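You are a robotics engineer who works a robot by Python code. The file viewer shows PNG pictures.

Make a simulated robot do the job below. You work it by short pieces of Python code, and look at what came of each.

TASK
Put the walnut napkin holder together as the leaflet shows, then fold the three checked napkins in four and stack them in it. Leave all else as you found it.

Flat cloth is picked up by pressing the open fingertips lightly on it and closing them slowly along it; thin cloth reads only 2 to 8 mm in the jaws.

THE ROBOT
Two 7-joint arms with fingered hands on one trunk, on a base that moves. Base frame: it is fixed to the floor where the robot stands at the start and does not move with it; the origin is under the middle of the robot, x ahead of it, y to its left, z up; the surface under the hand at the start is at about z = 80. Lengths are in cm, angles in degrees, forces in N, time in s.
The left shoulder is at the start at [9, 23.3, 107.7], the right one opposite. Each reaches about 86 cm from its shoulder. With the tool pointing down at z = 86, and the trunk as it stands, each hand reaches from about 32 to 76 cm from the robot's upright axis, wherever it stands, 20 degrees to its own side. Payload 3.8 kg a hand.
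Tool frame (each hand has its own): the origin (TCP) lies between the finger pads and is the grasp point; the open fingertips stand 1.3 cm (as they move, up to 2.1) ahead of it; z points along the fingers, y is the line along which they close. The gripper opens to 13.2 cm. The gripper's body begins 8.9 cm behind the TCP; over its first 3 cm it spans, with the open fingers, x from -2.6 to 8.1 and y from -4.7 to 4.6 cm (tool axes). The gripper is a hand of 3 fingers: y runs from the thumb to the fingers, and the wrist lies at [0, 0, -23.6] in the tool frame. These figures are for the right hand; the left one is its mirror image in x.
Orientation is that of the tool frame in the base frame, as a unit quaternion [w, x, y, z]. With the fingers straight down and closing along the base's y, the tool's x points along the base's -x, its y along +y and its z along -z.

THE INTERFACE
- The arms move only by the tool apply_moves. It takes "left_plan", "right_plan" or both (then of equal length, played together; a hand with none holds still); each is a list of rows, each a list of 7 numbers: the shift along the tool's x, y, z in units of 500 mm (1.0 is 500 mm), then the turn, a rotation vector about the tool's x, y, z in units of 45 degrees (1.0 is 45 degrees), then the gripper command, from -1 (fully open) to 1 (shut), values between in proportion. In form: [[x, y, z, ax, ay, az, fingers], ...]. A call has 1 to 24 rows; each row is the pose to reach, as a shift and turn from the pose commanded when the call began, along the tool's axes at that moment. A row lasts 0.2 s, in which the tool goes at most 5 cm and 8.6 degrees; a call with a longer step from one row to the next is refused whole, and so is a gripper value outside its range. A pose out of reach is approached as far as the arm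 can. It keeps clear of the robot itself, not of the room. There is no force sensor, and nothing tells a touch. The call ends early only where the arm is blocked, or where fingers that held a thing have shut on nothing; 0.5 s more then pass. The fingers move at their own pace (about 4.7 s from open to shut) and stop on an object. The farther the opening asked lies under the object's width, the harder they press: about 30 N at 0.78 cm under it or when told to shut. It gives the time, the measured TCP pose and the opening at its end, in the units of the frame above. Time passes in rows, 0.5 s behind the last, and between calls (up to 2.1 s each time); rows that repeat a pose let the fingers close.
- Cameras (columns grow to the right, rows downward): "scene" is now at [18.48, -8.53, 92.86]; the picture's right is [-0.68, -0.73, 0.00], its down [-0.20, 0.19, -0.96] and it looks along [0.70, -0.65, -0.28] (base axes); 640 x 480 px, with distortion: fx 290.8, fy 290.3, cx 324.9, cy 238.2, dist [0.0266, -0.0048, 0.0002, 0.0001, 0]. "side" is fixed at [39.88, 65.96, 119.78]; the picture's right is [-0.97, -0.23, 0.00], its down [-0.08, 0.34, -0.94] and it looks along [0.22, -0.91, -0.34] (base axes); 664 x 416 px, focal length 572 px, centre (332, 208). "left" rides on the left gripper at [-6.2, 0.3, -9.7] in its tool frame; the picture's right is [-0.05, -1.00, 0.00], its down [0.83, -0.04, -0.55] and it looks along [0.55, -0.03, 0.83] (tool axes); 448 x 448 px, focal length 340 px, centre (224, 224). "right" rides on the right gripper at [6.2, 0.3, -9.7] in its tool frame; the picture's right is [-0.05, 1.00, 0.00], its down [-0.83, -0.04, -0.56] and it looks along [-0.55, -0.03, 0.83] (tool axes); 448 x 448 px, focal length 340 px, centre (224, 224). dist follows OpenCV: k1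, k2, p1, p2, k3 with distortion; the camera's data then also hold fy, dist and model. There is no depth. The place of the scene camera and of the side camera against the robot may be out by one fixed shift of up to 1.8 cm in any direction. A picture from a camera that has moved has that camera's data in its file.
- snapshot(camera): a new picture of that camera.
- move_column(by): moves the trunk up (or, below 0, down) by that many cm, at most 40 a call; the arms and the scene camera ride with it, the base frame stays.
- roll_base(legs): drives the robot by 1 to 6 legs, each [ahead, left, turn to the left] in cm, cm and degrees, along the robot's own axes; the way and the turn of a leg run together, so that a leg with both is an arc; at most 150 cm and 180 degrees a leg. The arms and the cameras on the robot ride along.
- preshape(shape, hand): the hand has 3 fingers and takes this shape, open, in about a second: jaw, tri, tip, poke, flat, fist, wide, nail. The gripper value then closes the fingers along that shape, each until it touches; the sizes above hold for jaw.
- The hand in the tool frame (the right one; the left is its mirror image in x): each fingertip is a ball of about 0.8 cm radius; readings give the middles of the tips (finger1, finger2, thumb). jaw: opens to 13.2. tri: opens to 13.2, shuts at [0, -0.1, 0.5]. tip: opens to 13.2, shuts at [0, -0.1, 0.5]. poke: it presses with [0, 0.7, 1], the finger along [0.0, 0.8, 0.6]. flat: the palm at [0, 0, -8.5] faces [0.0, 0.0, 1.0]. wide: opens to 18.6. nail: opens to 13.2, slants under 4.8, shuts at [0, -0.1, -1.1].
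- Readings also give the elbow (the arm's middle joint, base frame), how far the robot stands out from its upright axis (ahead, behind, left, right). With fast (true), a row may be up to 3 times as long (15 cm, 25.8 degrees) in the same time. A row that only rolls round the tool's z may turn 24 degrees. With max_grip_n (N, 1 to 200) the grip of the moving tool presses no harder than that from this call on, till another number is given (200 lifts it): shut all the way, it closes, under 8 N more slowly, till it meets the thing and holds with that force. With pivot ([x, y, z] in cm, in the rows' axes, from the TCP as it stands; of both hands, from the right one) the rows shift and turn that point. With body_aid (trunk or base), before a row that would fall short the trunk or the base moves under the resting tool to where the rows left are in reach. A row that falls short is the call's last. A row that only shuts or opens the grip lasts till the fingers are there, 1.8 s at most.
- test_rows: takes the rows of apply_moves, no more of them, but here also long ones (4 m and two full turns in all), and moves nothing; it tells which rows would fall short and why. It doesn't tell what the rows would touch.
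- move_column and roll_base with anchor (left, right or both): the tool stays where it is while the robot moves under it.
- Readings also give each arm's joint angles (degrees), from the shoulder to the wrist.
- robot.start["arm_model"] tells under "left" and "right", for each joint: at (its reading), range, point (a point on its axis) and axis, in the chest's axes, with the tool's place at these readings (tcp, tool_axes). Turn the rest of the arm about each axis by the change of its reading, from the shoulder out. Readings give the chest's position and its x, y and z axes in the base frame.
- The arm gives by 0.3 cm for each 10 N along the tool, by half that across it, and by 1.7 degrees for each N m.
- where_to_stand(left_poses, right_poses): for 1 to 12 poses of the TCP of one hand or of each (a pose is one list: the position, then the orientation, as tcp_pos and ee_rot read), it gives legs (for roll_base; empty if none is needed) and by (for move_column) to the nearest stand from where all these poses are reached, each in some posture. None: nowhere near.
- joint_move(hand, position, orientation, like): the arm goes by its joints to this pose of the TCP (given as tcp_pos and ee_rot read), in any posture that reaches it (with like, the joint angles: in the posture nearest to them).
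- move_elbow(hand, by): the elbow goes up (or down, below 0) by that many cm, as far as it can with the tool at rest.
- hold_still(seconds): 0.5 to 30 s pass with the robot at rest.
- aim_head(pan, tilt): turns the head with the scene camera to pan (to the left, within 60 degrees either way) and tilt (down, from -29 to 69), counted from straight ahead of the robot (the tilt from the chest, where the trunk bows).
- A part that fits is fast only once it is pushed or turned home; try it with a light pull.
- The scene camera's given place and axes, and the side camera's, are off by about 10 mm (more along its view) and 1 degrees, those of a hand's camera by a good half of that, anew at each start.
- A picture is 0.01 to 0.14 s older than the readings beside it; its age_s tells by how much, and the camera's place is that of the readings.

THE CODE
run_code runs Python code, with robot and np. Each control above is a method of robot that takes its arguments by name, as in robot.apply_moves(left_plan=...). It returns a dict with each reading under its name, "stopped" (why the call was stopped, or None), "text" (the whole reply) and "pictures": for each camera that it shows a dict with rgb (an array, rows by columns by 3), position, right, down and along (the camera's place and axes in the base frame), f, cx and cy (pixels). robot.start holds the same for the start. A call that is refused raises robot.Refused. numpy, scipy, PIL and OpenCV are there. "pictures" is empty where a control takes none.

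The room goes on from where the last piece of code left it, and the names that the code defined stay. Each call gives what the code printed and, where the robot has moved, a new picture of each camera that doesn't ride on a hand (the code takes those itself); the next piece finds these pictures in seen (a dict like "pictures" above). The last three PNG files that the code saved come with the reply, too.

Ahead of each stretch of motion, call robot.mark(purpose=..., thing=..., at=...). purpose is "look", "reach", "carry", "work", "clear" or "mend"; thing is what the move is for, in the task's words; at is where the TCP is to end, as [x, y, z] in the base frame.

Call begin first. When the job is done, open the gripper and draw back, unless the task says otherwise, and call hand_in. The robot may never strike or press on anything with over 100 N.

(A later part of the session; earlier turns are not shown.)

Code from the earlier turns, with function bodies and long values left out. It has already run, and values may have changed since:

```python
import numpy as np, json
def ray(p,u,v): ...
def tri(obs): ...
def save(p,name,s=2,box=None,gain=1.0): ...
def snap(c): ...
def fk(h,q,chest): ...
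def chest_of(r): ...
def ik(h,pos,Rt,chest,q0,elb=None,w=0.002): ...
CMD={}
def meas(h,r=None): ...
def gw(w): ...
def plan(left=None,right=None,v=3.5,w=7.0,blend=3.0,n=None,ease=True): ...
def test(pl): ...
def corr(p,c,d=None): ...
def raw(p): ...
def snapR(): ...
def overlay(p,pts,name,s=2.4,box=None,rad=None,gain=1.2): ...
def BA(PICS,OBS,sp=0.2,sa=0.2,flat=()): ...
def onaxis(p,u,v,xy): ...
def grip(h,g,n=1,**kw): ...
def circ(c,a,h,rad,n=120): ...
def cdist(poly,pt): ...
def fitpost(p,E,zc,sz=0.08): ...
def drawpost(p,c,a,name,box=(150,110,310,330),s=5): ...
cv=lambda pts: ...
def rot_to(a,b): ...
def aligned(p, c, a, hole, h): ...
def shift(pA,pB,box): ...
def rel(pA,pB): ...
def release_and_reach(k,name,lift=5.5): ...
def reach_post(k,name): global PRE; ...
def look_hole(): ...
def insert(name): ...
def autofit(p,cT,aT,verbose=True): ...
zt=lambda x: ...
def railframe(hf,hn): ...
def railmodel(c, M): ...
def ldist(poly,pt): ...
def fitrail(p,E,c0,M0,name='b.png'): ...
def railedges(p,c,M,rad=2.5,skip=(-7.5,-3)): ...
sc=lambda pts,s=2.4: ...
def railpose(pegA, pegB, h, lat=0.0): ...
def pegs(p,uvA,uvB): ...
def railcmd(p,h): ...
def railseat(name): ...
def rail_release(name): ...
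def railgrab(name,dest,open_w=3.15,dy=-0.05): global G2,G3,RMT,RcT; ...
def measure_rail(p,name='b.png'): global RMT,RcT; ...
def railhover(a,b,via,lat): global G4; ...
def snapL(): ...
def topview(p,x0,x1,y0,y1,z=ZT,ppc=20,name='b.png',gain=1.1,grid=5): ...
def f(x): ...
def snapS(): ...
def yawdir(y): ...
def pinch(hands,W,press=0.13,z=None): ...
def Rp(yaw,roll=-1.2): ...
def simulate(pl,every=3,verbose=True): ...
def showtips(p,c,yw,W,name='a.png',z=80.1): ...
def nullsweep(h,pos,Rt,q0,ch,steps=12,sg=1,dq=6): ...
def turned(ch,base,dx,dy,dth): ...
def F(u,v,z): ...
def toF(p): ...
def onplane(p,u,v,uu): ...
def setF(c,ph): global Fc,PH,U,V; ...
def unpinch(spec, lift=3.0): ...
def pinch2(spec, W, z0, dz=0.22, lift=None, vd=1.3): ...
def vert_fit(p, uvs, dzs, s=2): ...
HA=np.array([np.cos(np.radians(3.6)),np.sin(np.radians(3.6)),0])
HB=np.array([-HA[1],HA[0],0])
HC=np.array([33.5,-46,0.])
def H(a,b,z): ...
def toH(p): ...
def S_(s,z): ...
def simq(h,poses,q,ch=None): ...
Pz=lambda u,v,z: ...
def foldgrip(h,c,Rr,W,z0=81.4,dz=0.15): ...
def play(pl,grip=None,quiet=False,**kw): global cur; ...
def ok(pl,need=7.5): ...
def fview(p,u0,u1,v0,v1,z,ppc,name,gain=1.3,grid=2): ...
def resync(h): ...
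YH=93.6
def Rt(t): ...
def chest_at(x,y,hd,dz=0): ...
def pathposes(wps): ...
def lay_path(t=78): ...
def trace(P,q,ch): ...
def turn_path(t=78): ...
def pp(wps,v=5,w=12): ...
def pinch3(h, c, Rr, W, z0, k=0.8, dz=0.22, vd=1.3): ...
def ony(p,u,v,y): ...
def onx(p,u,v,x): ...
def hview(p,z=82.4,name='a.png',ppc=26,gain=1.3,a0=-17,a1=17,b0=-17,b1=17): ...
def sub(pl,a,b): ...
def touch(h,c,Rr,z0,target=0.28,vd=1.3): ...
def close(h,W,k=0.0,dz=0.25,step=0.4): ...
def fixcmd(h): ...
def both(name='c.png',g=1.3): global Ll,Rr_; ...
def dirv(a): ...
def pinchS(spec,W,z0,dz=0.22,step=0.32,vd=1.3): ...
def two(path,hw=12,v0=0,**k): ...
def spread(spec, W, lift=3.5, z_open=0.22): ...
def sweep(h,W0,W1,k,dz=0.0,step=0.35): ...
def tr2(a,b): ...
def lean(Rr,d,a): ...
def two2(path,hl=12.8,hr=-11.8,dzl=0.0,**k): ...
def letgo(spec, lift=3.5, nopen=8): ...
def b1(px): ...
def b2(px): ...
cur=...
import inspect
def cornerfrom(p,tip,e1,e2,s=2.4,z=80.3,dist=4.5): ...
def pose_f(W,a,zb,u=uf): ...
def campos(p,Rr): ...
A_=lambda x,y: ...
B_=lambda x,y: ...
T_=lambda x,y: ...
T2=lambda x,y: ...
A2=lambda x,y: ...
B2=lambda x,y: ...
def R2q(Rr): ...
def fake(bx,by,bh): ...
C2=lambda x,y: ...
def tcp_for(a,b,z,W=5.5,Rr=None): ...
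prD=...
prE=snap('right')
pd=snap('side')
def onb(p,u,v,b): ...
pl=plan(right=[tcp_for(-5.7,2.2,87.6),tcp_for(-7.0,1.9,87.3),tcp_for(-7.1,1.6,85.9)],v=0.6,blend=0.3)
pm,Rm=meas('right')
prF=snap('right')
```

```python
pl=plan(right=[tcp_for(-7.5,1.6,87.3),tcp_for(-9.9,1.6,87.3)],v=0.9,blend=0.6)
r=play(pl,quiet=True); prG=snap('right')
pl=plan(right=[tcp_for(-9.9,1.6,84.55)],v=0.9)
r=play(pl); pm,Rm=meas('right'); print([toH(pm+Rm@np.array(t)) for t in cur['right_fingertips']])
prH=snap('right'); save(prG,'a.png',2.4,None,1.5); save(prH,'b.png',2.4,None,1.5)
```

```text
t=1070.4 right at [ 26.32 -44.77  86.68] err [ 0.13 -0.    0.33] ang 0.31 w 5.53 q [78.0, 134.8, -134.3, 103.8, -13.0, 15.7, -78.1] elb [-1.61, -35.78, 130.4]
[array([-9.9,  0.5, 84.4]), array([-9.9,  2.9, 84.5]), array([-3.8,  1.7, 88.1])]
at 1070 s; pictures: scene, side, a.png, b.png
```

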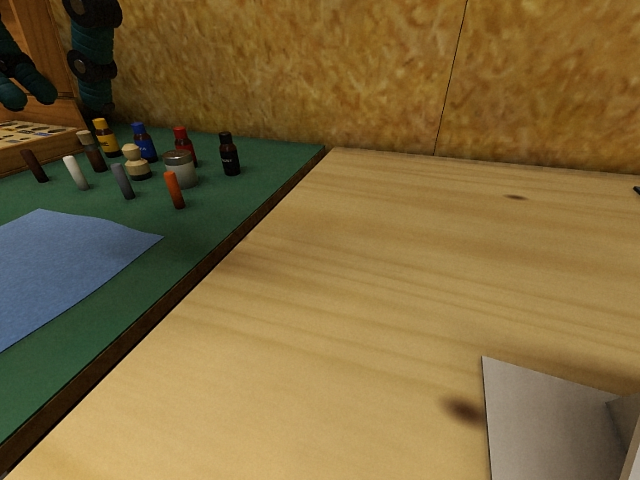

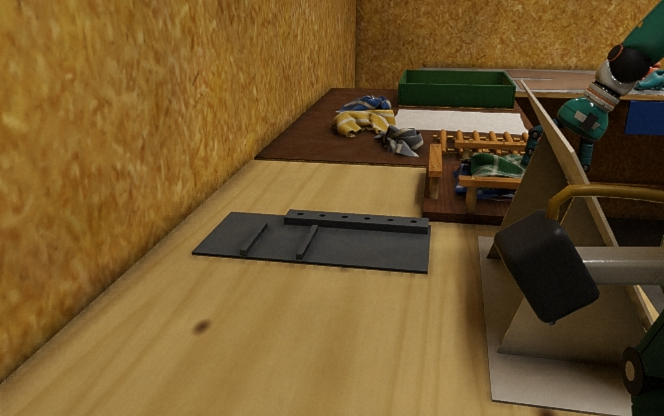

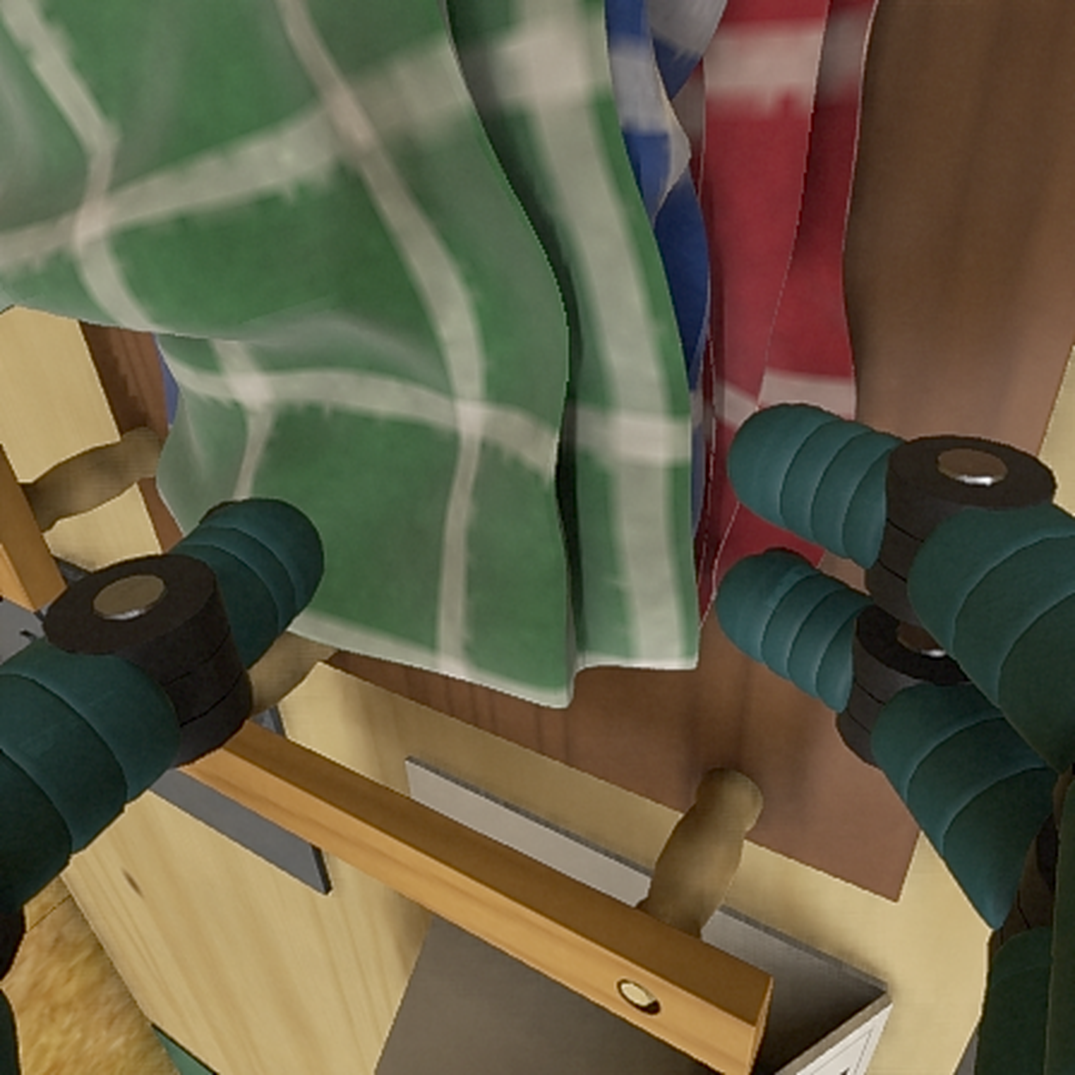

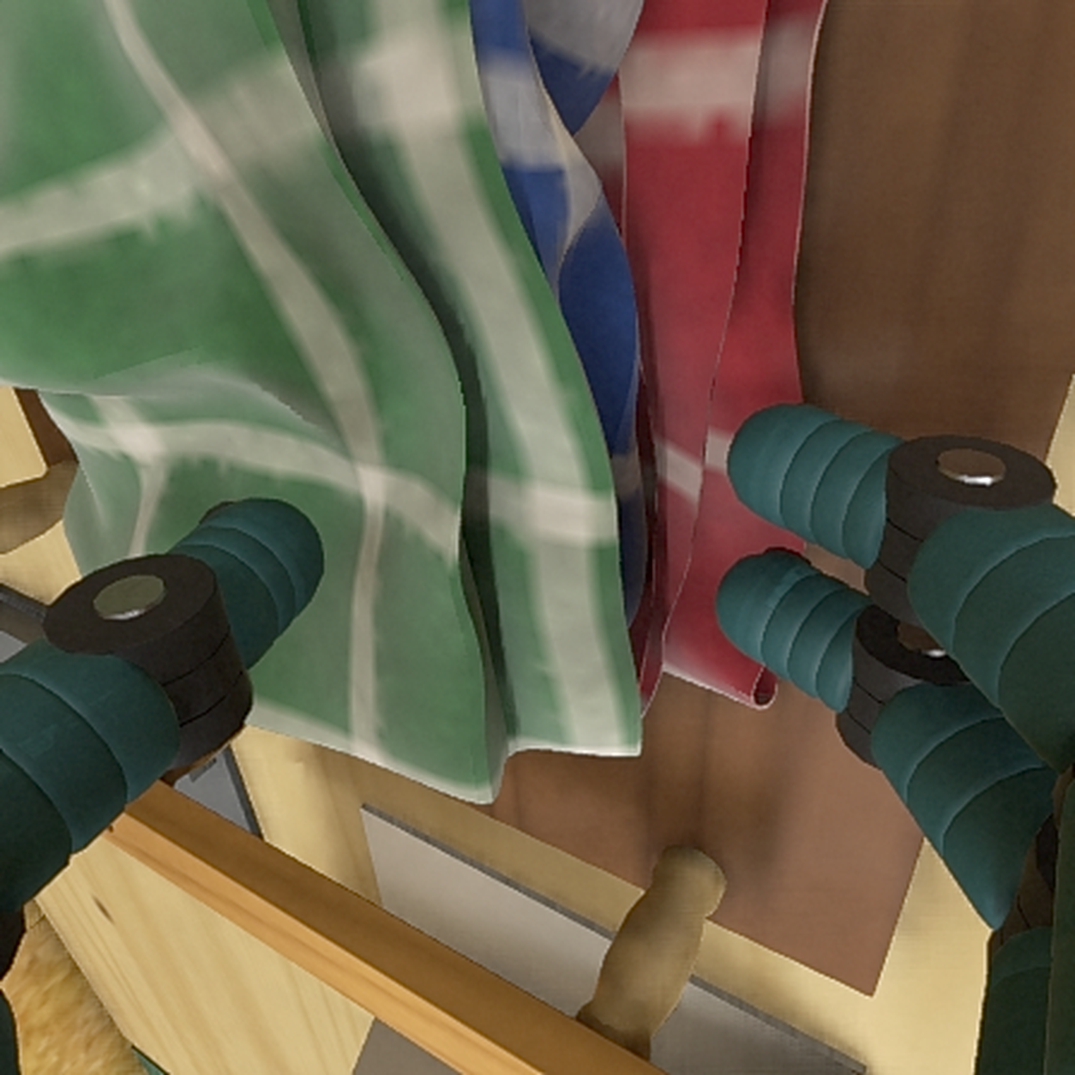

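```python
feat={'g nose l2':[(prG,*C2(688,443)),(prH,*C2(614,520))],
'g line3 x l2':[(prG,*C2(645,438)),(prH,*C2(560,510))],
'g line3 x l1':[(prG,*C2(560,62)),(prH,*C2(418,72))],
'g left end':[(prG,*C2(696,666)),(prH,*C2(638,753))],
'pleat l2':[(prG,*C2(556,462)),(prH,*C2(458,548))],
'blue l2':[(prG,*C2(700,402)),(prH,*C2(630,472))],
'blue upper tip':[(prG,*C2(690,158)),(prH,*C2(601,188))],
'red upper l2':[(prG,*C2(752,415)),(prH,*C2(697,482))],
'red lower l2':[(prG,*C2(768,385)),(prH,*C2(708,447))]}
for k,v in feat.items():
    X,e=tri(v); print(k,toH(X),e)
```

```text
g nose l2 [-7.9  1.8 85.9] [0.03, 0.03]
g line3 x l2 [-7.3  1.7 86.3] [0.07, 0.07]
g line3 x l1 [-6.8 -4.  87.8] [0.06, 0.06]
g left end [-8.1  7.4 85.2] [0.04, 0.04]
pleat l2 [-6.4  1.7 87.6] [0.0, 0.0]
blue l2 [-7.9  1.3 85.3] [0.02, 0.02]
blue upper tip [-7.7 -2.6 85.7] [0.06, 0.06]
red upper l2 [-8.5  2.1 83.9] [0.0, 0.0]
red lower l2 [-8.7  1.3 84.1] [0.05, 0.05]
at 1070 s; pictures: none, as the robot has not moved
```

```python
OFFH=np.array([0.12,0.0,0.34])
pl=plan(right=[tcp_for(-10.0,3.5,84.8),tcp_for(-9.7,5.7,84.3),tcp_for(-6.5,5.7,84.25)],v=0.8,blend=0.5); print(len(pl['right']))
if ok(pl,5.5):
    r=play(pl); pm,Rm=meas('right'); print([toH(pm+Rm@np.array(t)) for t in cur['right_fingertips']])
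    prI=snap('right'); save(prI,'a.png',2.4,None,1.5)
```

```text
11
right end q [  70.  130. -127.  111.  -13.    7.  -73.] elbow [  1. -36. 131.] wrist [ 18. -41. 107.] min clear [29.6 20.9 16. ] margin 12 ik err 0.01
t=1072.9 right at [ 29.44 -40.6   86.47] err [ 0.06 -0.06  0.34] ang 0.2 w 5.53 q [69.3, 130.3, -125.5, 111.2, -12.8, 7.3, -72.4] elb [1.4, -35.79, 131.4]
[array([-6.6,  4.4, 84.2]), array([-6.5,  6.8, 84.3]), array([-0.4,  5.7, 87.9])]
at 1073 s; pictures: scene, side, a.png
```

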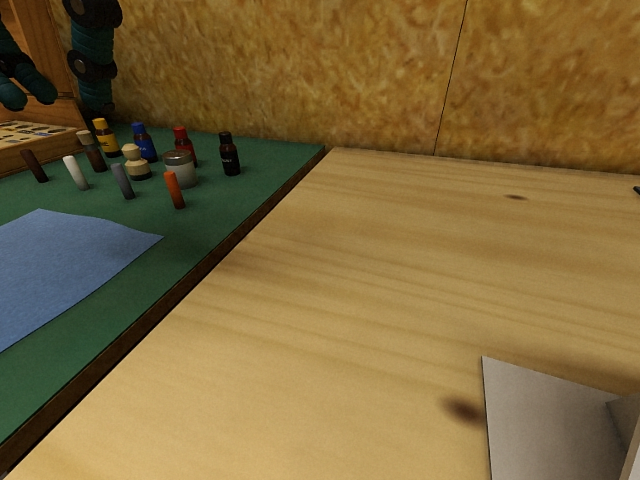

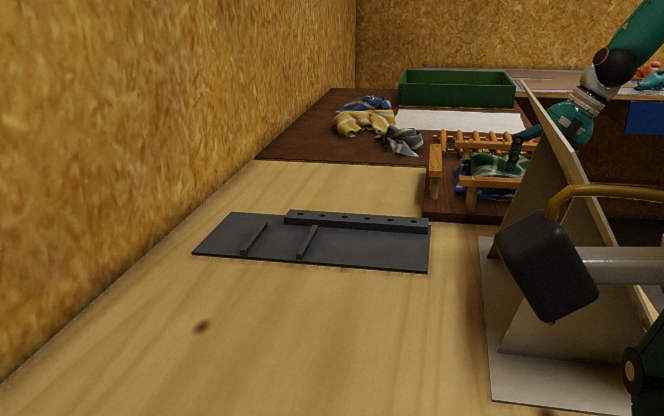

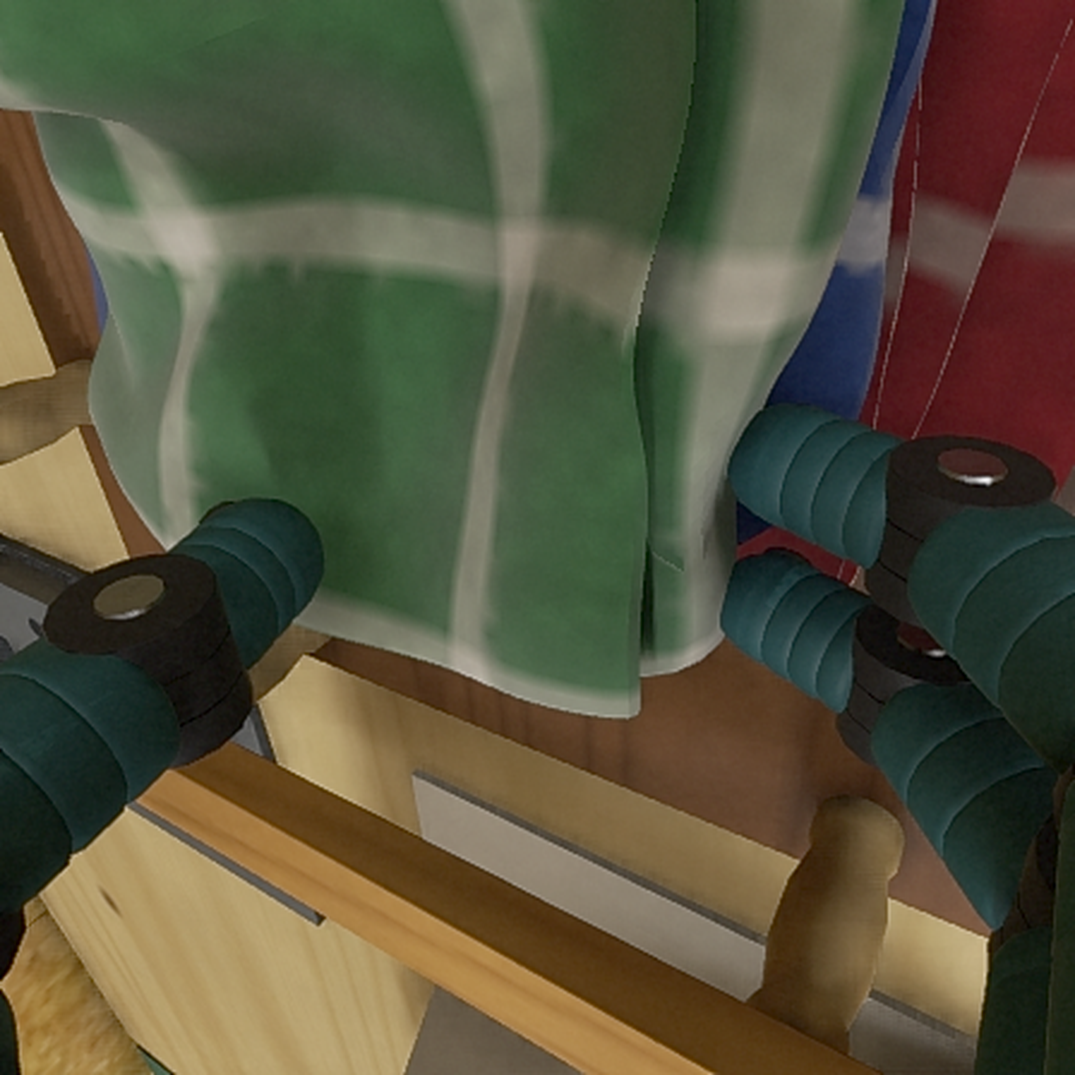

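```python
R20=Rp(YH,20)
pl=plan(right=[tcp_for(-9.9,5.5,84.7),tcp_for(-10.0,2.5,85.2,5.0,Rp(YH,25)),tcp_for(-9.7,1.3,84.85,4.6,R20)],v=1.1,w=3,blend=0.6); n1=len(pl['right'])
old=CMD['right']; CMD['right']=pl['right'][-1]
p2=plan(right=[tcp_for(-8.4,1.3,85.15,4.6,R20),tcp_for(-7.1,1.3,86.0,4.6,R20),tcp_for(-6.5,1.3,86.7,4.6,R20)],v=0.6,blend=0.4)['right']; CMD['right']=old
pl['right']+=p2; G_=[gw(w) for w in np.interp(np.arange(len(pl['right'])),[3,n1-2],[5.5,4.6])]
if ok(pl,5.5):
    r=play(pl,{'right':G_}); pm,Rm=meas('right'); print([toH(pm+Rm@np.array(t)) for t in cur['right_fingertips']])
    prI=snap('right'); save(prI,'a.png',2.4,None,1.5)
```

```text
right end q [  47.  126. -104.  101.  -23.   21.  -55.] elbow [  5. -35. 133.] wrist [ 22. -45. 110.] min clear [29.6 21.3 16.1] margin 12 ik err 0.01
t=1076.9 right at [ 29.66 -45.01  88.24] err [ 0.09 -0.07  0.34] ang 0.2 w 4.6 q [46.5, 126.2, -102.9, 100.8, -23.1, 21.3, -54.7] elb [5.42, -34.99, 133.31]
[array([-6.5,  0. , 86.7]), array([-6.6,  2.4, 86.7]), array([-0.5,  1.2, 89. ])]
at 1077 s; pictures: scene, side, a.png
```

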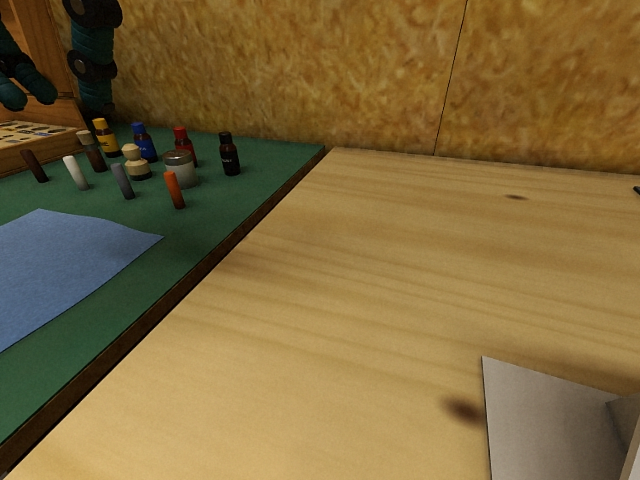

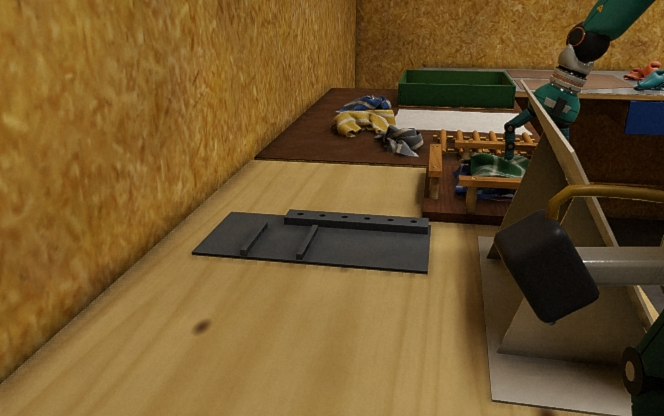

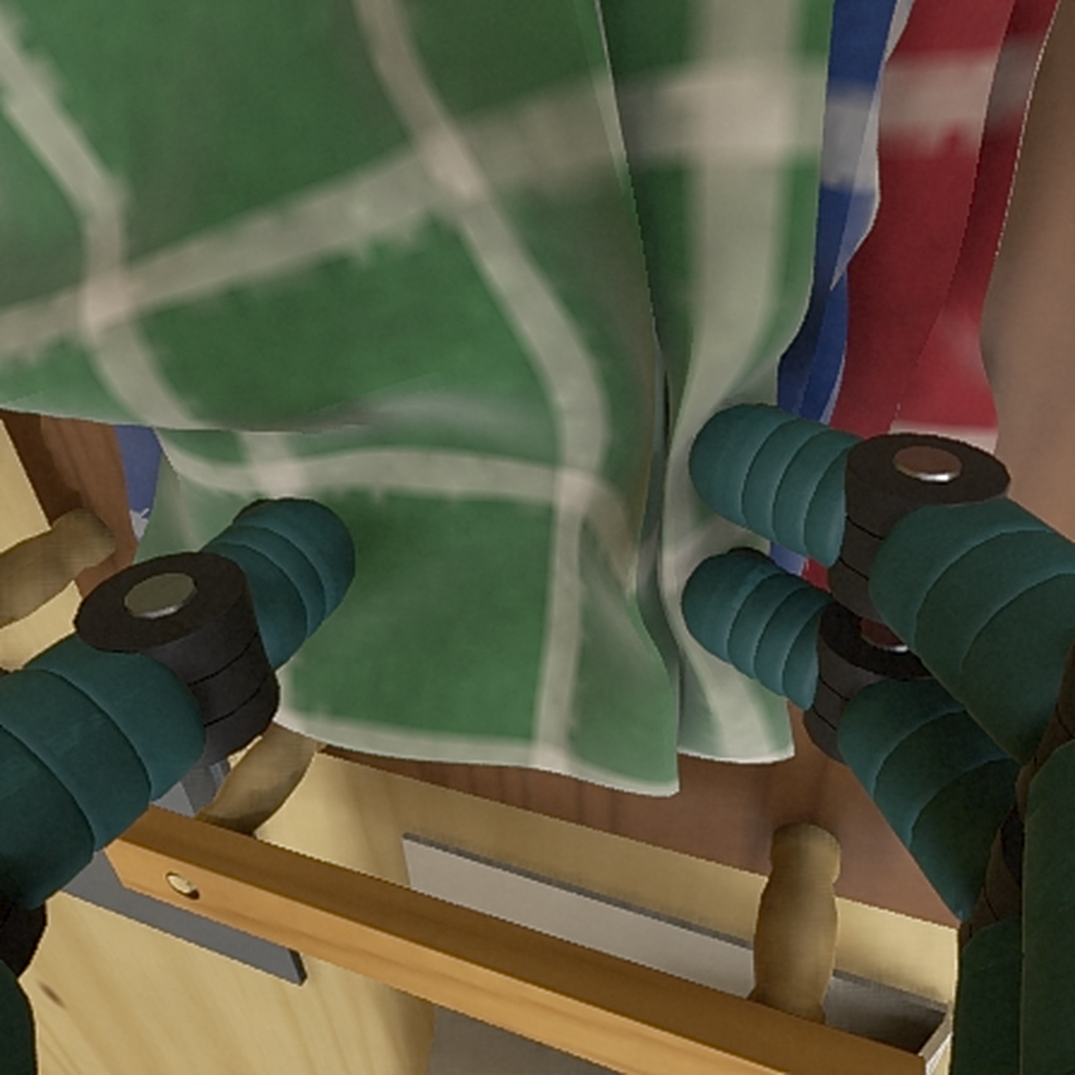

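```python
P=[];G_=[]
for W,ro,z in [(4.2,18,86.7),(3.8,16,86.65),(3.4,13,86.6),(3.0,10,86.55),(2.6,8,86.5),(2.2,7,86.45),(1.8,7,86.4),(1.4,7,86.35),(1.0,7,86.3),(0.6,7,86.3),(0,7,86.3),(0,7,86.3),(0,7,86.3)]:
    P.append(tcp_for(-6.4,1.3,z,max(W,0.0),Rp(YH,ro))); G_.append(gw(W))
pl={'right':P}
if ok(pl,5.5):
    robot.mark(purpose='mend',thing='green napkin: grip the front fold',at=[float(x) for x in P[-1][0]])
    r=play(pl,{'right':G_}); pm,Rm=meas('right'); print([toH(pm+Rm@np.array(t)) for t in cur['right_fingertips']])
    prI=snap('right'); save(prI,'a.png',2.4,None,1.5)
```

```text
right end q [ 32. 122. -88.  98. -40.  31. -35.] elbow [  8. -35. 133.] wrist [ 25. -45. 110.] min clear [29.8 22.3 20.6] margin 22 ik err 0.0
t=1079.7 right at [ 27.81 -45.14  86.88] err [ 0.14 -0.08  0.32] ang 0.16 w 0.4 q [31.3, 122.7, -87.0, 97.7, -40.2, 30.9, -34.5] elb [8.21, -34.92, 132.92]
[array([-6.2,  0.1, 86.5]), array([-6.1,  2.4, 86.5]), array([-5.2,  1.2, 86.8])]
at 1080 s; pictures: scene, side, a.png
```

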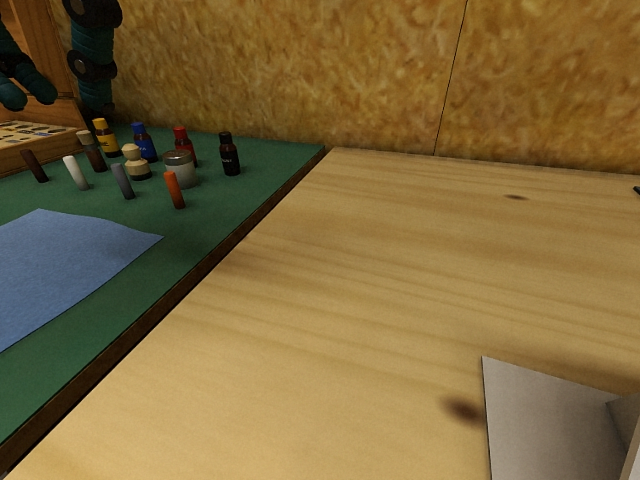

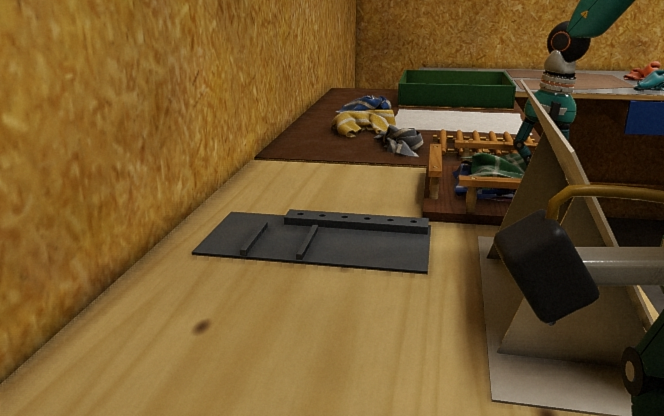

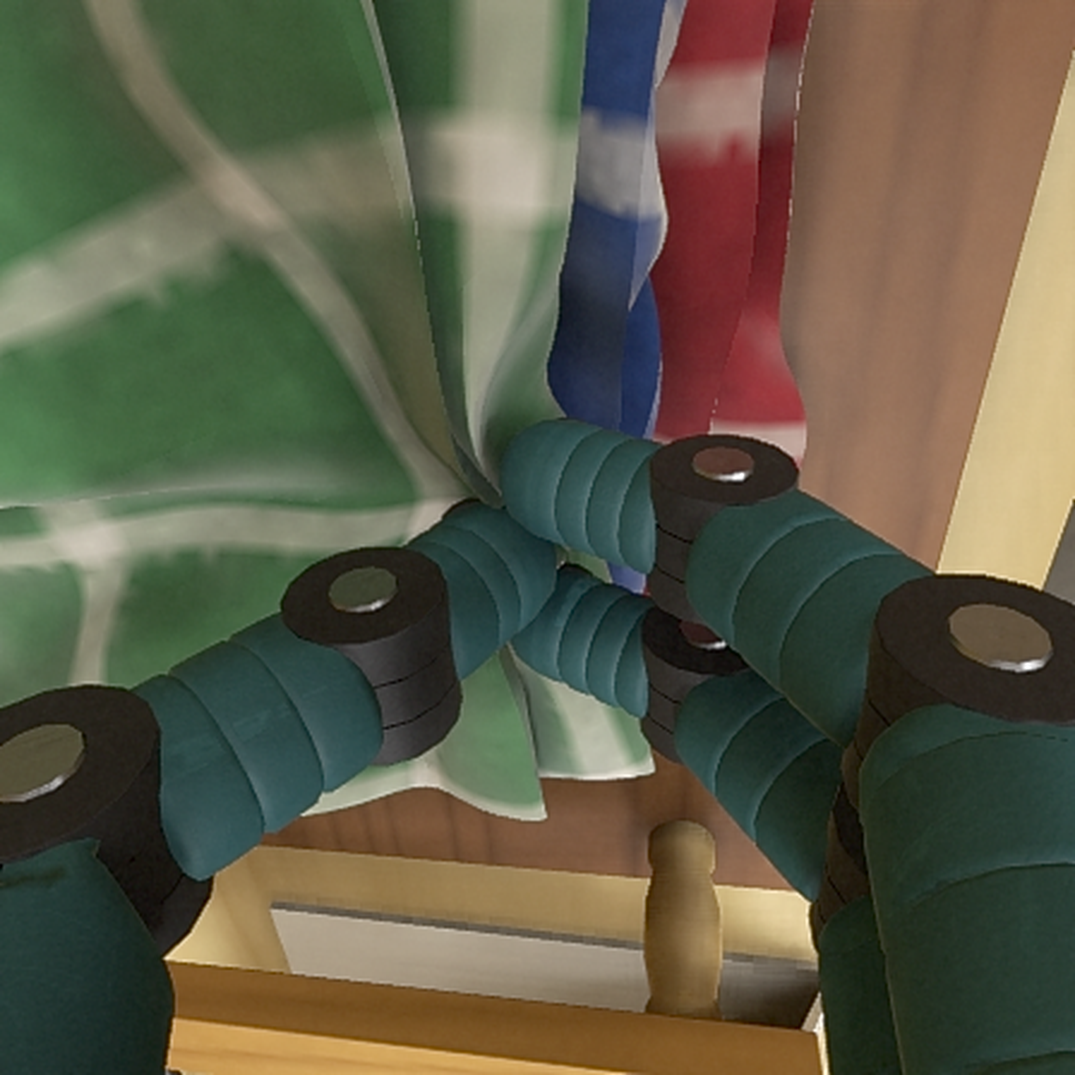

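```python
p,Rr=CMD['right']
pl=plan(right=[(p+[0,0,4.0]-0.8*HA,Rr)],v=1.2)
robot.mark(purpose='mend',thing='green napkin: lift by the front fold',at=[float(x) for x in pl['right'][-1][0]])
r=play(pl); print(r['right_fingertips'])
prI=snap('right'); save(prI,'a.png',2.4,None,1.5); pd=snap('side'); save(pd,'b.png',9,(430,115,555,215),1.8)
```

```text
t=1081.2 right at [ 26.98 -45.1   90.9 ] err [0.11 0.01 0.34] ang 0.16 w 0.4 q [32.2, 128.7, -86.0, 100.2, -38.6, 34.9, -36.0] elb [6.4, -33.7, 135.49]
[[1.16, 0.66, 0.32], [-1.21, 0.5, 0.3], [-0.01, -0.4, 0.12]]
at 1082 s; pictures: scene, side, a.png, b.png
```

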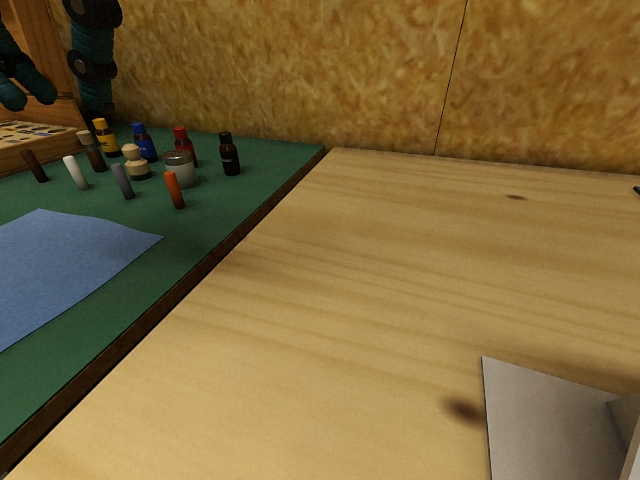

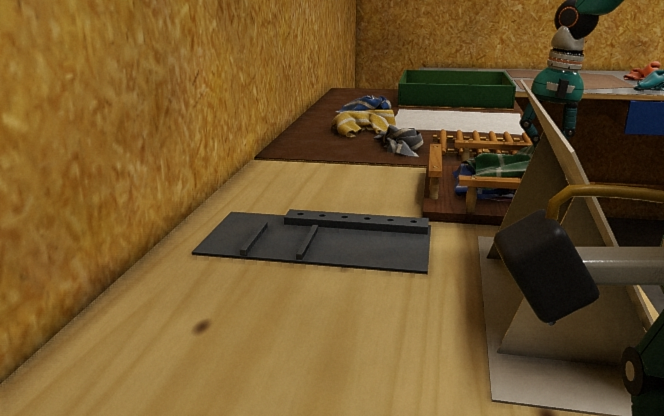

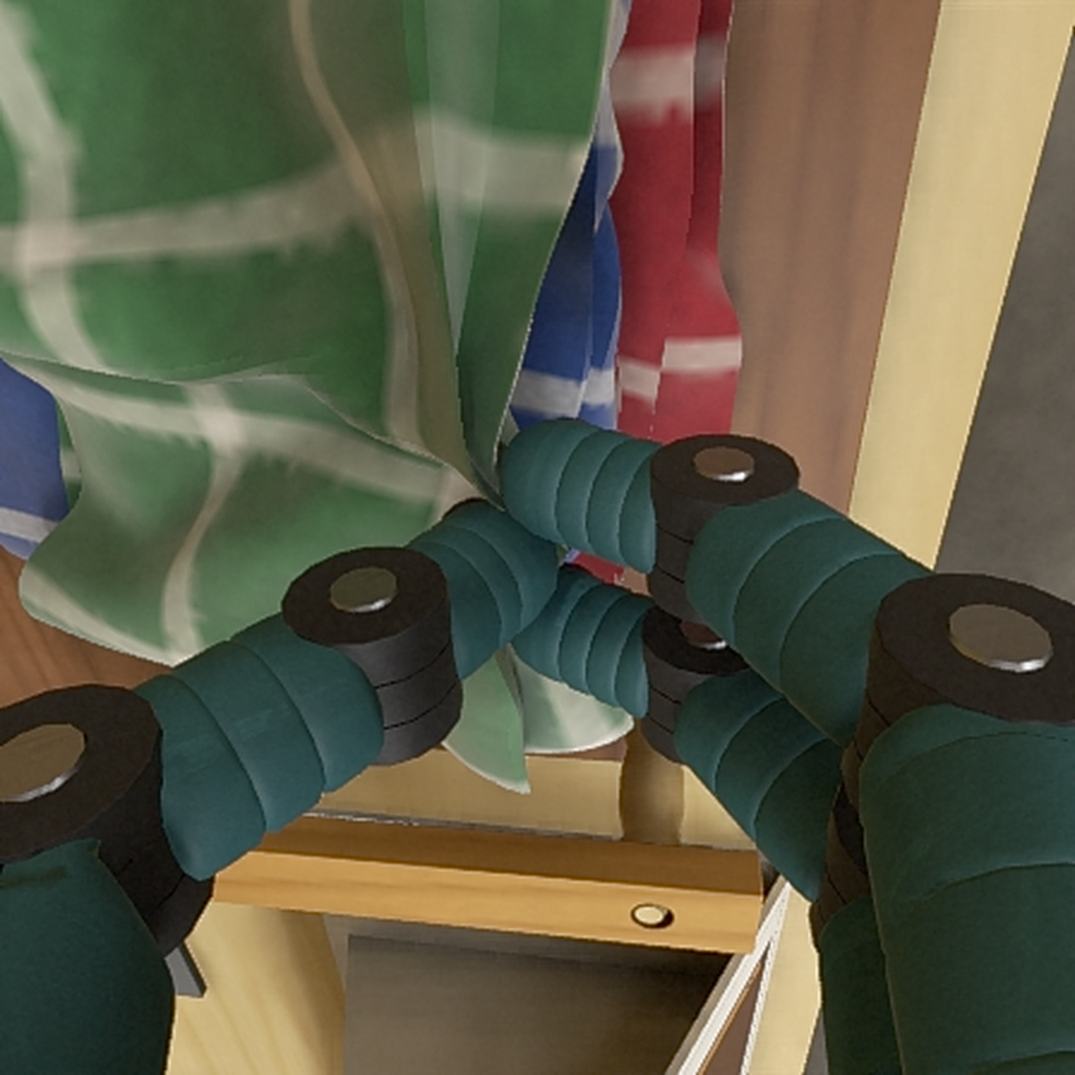

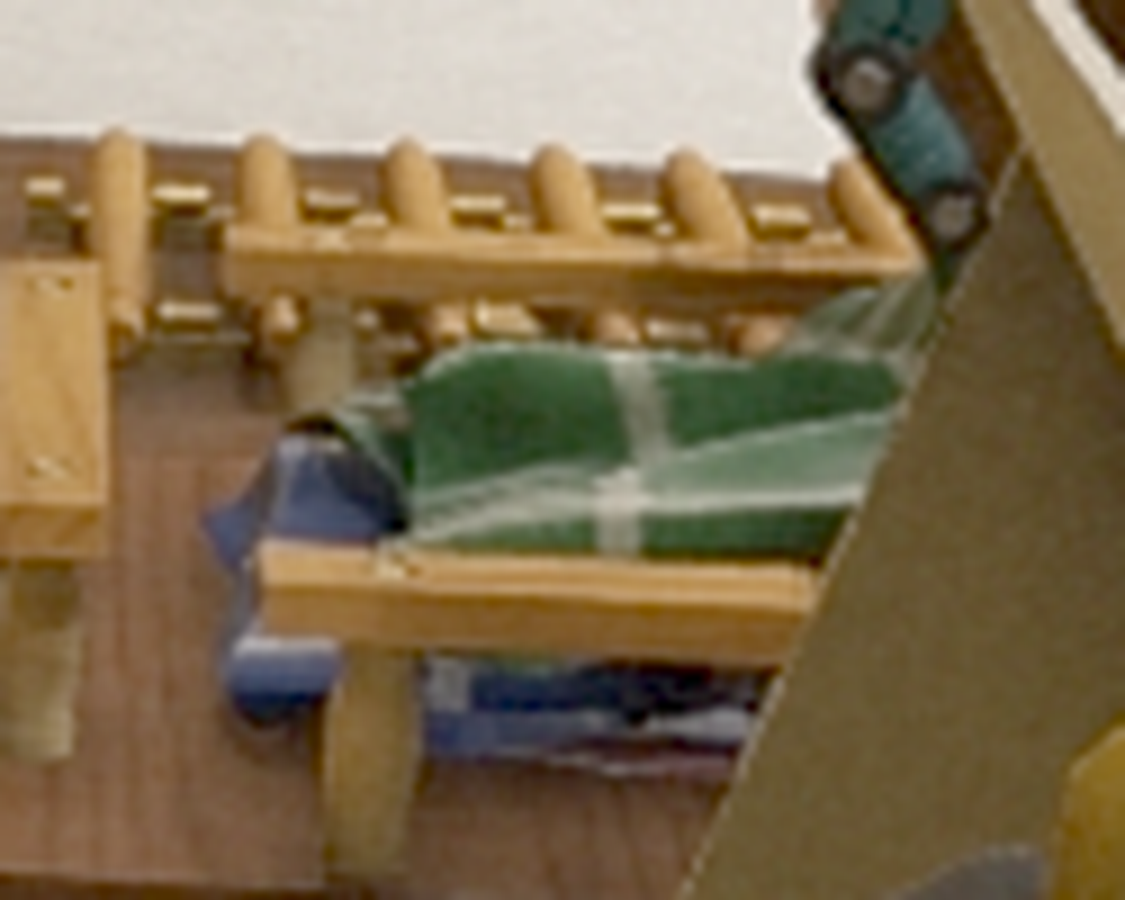

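```python
pl=plan(right=[(H(-5,1.2,96),Rp(YH,5)),(H(0,1.0,101.5),Rp(YH,2)),(H(5,0.9,105),Rp(YH,0))],v=1.8,blend=3)
if ok(pl,5.5):
    robot.mark(purpose='mend',thing='green napkin: let it hang',at=[float(x) for x in pl['right'][-1][0]])
    r=play(pl); print(r['right_fingertips'])
    prI=snap('right'); save(prI,'a.png',2.4,None,1.5); pd=snap('side'); save(pd,'b.png',7,(410,50,560,215),1.8)
```

```text
right end q [ 29. 119. -46.  74. -57.  79. -19.] elbow [ 11. -35. 132.] wrist [ 38. -45. 129.] min clear [30.  24.  20.6] margin 15 ik err 0.01
t=1085.4 right at [ 38.73 -44.76 105.11] err [0.3  0.03 0.11] ang 0.21 w 0.4 q [29.5, 118.2, -45.3, 73.3, -57.9, 80.2, -18.5] elb [10.7, -34.69, 132.19]
[[1.16, 0.66, 0.32], [-1.21, 0.5, 0.3], [-0.01, -0.4, 0.12]]
at 1086 s; pictures: scene, side, a.png, b.png
```

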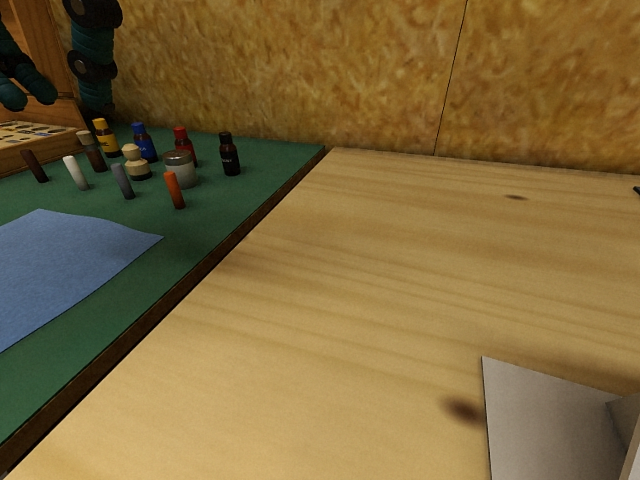

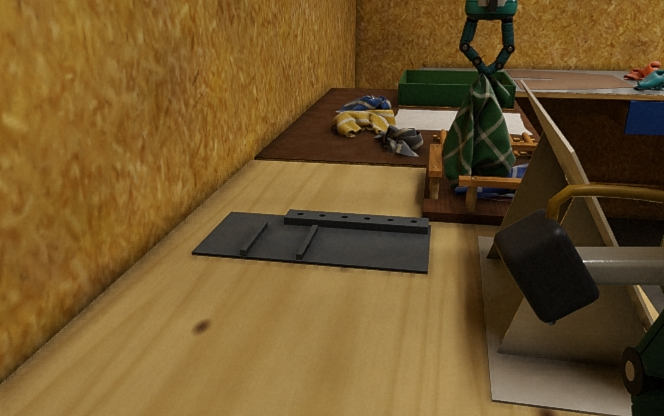

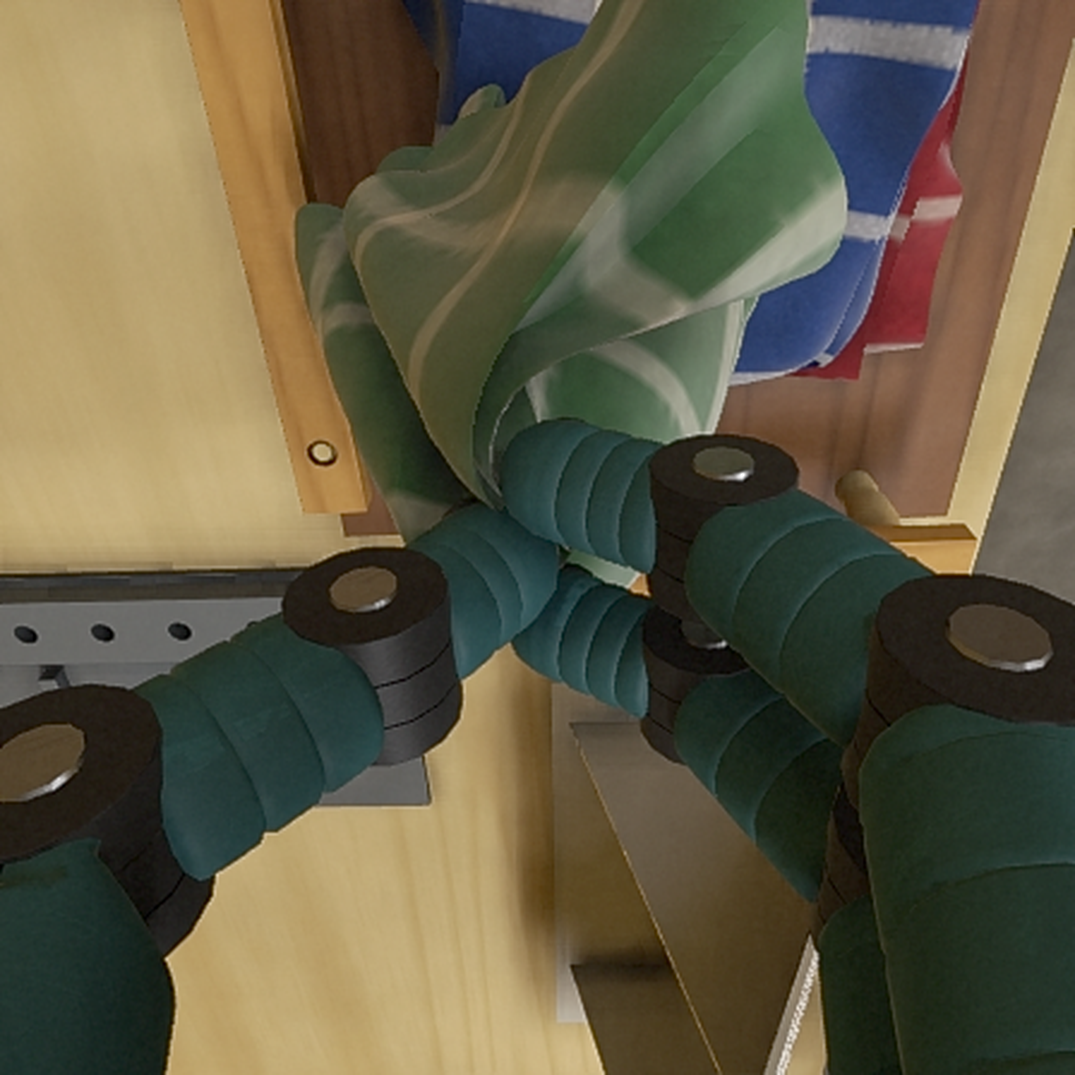

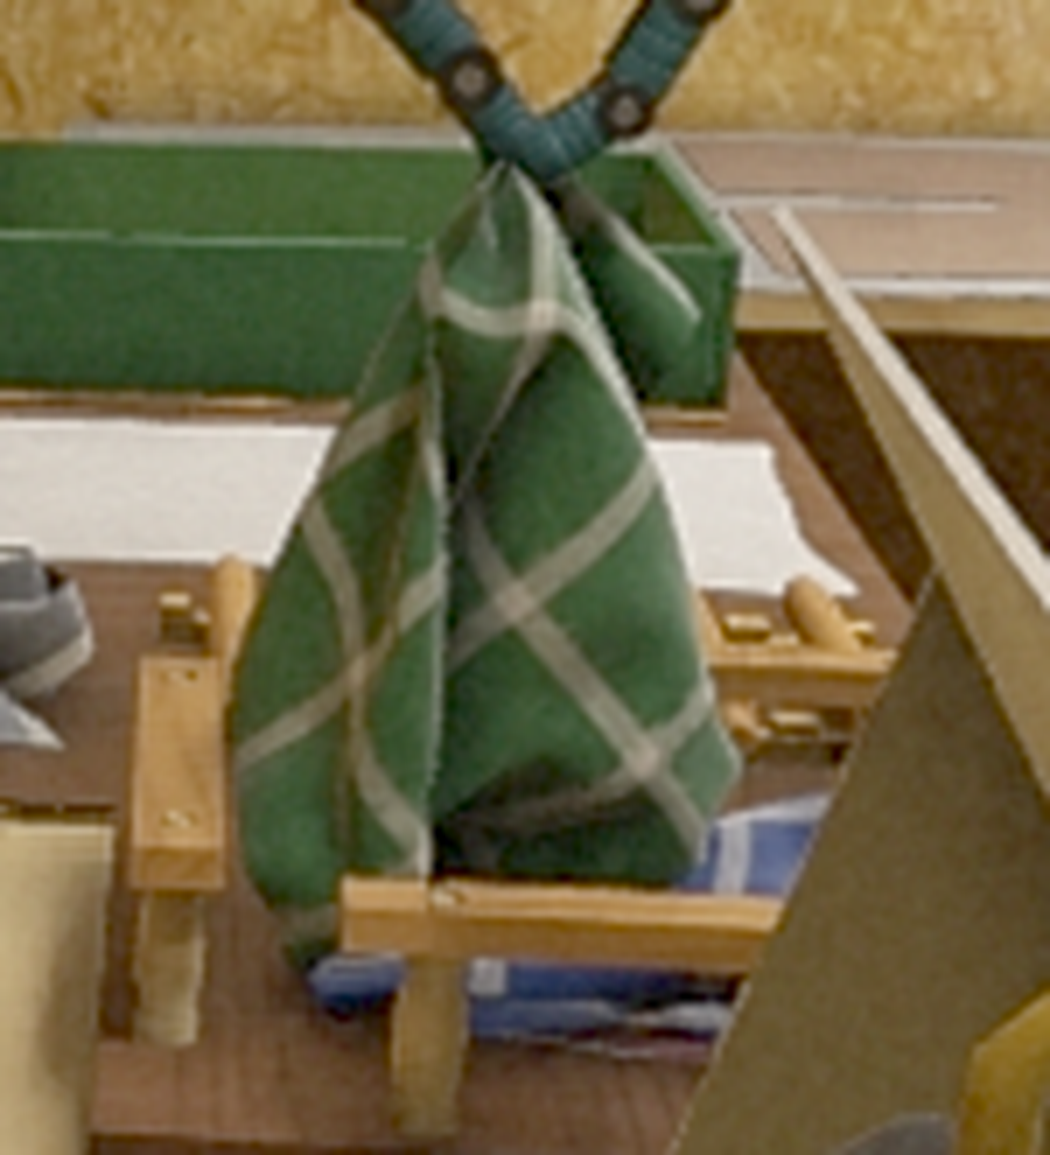

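```python
pl=plan(right=[(H(5,0.9,112),lean(Rp(YH-5,0),-45,8)),(H(6,2,119.5),lean(Rp(80,0),-45,18)),(np.array([48,-25,120.]),lean(Rp(65,0),-20,20)),(np.array([50,5,119.]),lean(Rp(45,0),15,20)),(F(-6,-1,116),lean(Rp(30,0),30,18))],v=3.2,w=6,blend=4); print(len(pl['right']))
if ok(pl,5.5):
    robot.mark(purpose='mend',thing='green napkin: back to the table to fold it anew',at=[float(x) for x in pl['right'][-1][0]])
    r=play(pl); print(r['right_fingertips'])
    ps=snap('scene'); pd=snap('side'); save(ps,'a.png',2,None,1.5); save(pd,'b.png',2,None,1.5)
```

```text
29
right end q [-54. 145.  85. 111. -74.  53. 139.] elbow [ 24. -21. 136.] wrist [ 34.   7. 136.] min clear [27.6 28.5 18.9] margin 2 ik err 10.89
STOPPED/SHORT: None ['right']
t: 1092.4
left_tcp_pos: [31.4, 50.07, 99.98]
left_ee_rot: [-0.002, -0.087, 0.996, 0.01]
left_gripper_width: 4.1
left_shape: tip
left_fingertips: [[-1.2, 2.97, 0.58], [1.15, 2.93, 0.51], [0.03, -3.0, 0.43]]
left_joint angles: [89.8, 74.3, -76.2, 113.6, -81.3, 85.7, -34.3]
left_elbow: [8.7, 68.7, 125.91]
right_tcp_pos: [50.13, 5.73, 118.92]
right_ee_rot: [0.172, -0.371, 0.912, -0.019]
right_gripper_width: 0.25
right_shape: jaw
right_fingertips: [[1.25, 0.76, 0.36], [-1.21, 0.5, 0.3], [0.02, -0.29, 0.1]]
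right_joint angles: [-56.0, 146.5, 87.3, 89.1, -72.9, 82.4, 104.2]
right_elbow: [24.79, -20.09, 136.01]
right hand out of reach, approached as far as the arm can: row 8 (row 8: joint 2 at its end (1 is at the shoulder); short by 2.0 cm and 1.0 degrees)
right joints allow a turn about the tool's z of: [60.0, -270.0]
trunk travel left (down, up): [-48.4, -0.2]
robot x, y, heading: [-2.89, 17.11, 12.4]
stands out: [52.0, 28.0, 55.0, 50.0]
chest position: [-5.17, 16.6, 118.5]
chest axes: [[0.9701, 0.217, -0.1092], [-0.2183, 0.9759, -0.0001], [0.1065, 0.0239, 0.994]]
head pan, tilt: [10.0, 35.9]
Traceback (most recent call last):
  File "code364", line 4, in <module>
    r=play(pl); print(r['right_fingertips'])
  File "code131", line 14, in play
    print('STOPPED/SHORT:',r['stopped'],bad); print(r['text']); sync(r,tuple(pl)); raise RuntimeError('move ended short')
                                                                                   ^^^^^^^^^^^^^^^^^^^^^^^^^^^^^^^^^^^^^^
RuntimeError: move ended short
at 1093 s; pictures: scene, side
```

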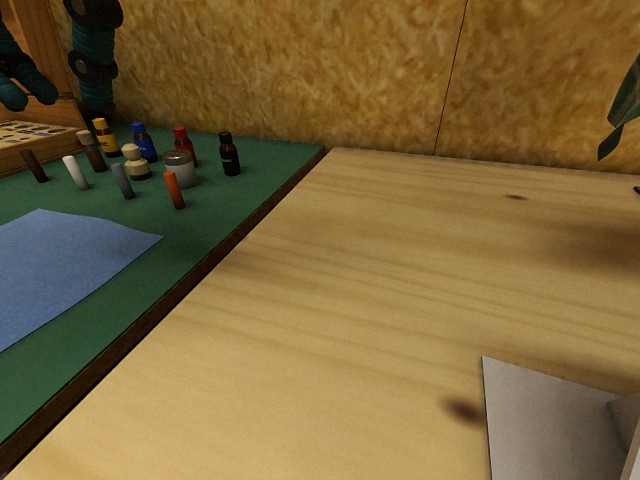

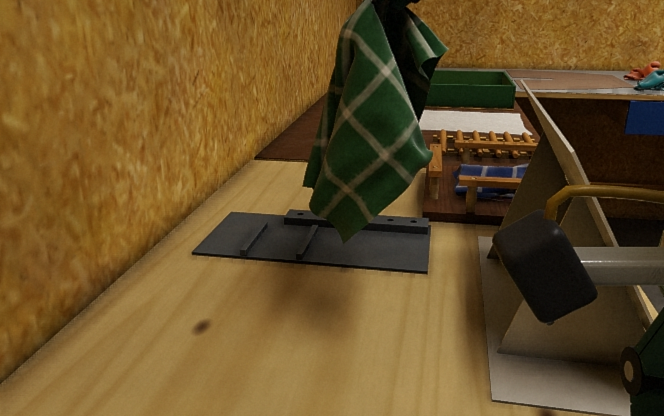

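```python
fixcmd('right')
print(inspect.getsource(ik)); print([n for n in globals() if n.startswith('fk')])
ch=chest_of(cur); q0=np.array(cur['right_joint angles'])
for tp,Rt in [(F(-6,-1,116),lean(Rp(45,0),30,18)),(np.array([50,0,119.]),lean(Rp(55,0),10,20))]:
    q=np.array([115,45,-85,75,-70,90,100.])
    for i in range(5): q,e,pts=ik('right',tp,Rt,ch,q)
    print('target',tp,q.round(0),e,pts[3].round(0))
    for s_ in np.linspace(0,1,7):
        o=fk('right',q0+(q-q0)*s_,ch); print(round(s_,2),[np.round(x,0) if np.ndim(x)==1 else None for x in o][:1], np.round(o[-1][3],0) if hasattr(o[-1],'__len__') and len(o[-1])>3 else '')
```

```text
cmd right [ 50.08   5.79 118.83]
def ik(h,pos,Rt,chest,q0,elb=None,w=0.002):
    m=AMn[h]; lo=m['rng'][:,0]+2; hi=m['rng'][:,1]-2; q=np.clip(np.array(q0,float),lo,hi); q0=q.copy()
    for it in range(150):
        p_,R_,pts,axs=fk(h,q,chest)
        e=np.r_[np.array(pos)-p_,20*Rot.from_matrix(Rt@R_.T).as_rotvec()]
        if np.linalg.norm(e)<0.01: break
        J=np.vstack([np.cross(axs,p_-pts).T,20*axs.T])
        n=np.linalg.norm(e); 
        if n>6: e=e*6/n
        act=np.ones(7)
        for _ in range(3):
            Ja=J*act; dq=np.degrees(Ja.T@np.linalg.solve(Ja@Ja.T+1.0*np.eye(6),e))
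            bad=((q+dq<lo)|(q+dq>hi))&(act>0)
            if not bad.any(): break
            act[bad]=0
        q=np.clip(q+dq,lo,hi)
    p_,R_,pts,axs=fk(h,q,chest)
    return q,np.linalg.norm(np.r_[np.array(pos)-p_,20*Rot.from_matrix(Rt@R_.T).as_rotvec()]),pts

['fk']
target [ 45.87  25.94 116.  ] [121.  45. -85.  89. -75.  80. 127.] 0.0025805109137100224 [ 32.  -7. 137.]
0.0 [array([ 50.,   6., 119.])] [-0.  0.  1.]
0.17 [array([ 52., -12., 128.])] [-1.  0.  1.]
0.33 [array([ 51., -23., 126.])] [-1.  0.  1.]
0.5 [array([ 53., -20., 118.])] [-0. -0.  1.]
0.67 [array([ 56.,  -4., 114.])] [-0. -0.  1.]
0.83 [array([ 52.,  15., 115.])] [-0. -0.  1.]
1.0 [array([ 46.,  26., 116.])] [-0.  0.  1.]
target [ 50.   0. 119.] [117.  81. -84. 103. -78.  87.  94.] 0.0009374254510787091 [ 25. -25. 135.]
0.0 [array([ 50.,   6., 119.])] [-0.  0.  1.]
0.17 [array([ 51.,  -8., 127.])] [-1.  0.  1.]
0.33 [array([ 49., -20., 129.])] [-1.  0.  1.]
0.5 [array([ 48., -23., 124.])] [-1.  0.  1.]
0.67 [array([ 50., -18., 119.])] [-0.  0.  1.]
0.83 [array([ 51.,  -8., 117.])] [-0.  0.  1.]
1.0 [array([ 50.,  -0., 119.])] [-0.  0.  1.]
at 1095 s; pictures: scene, side
```

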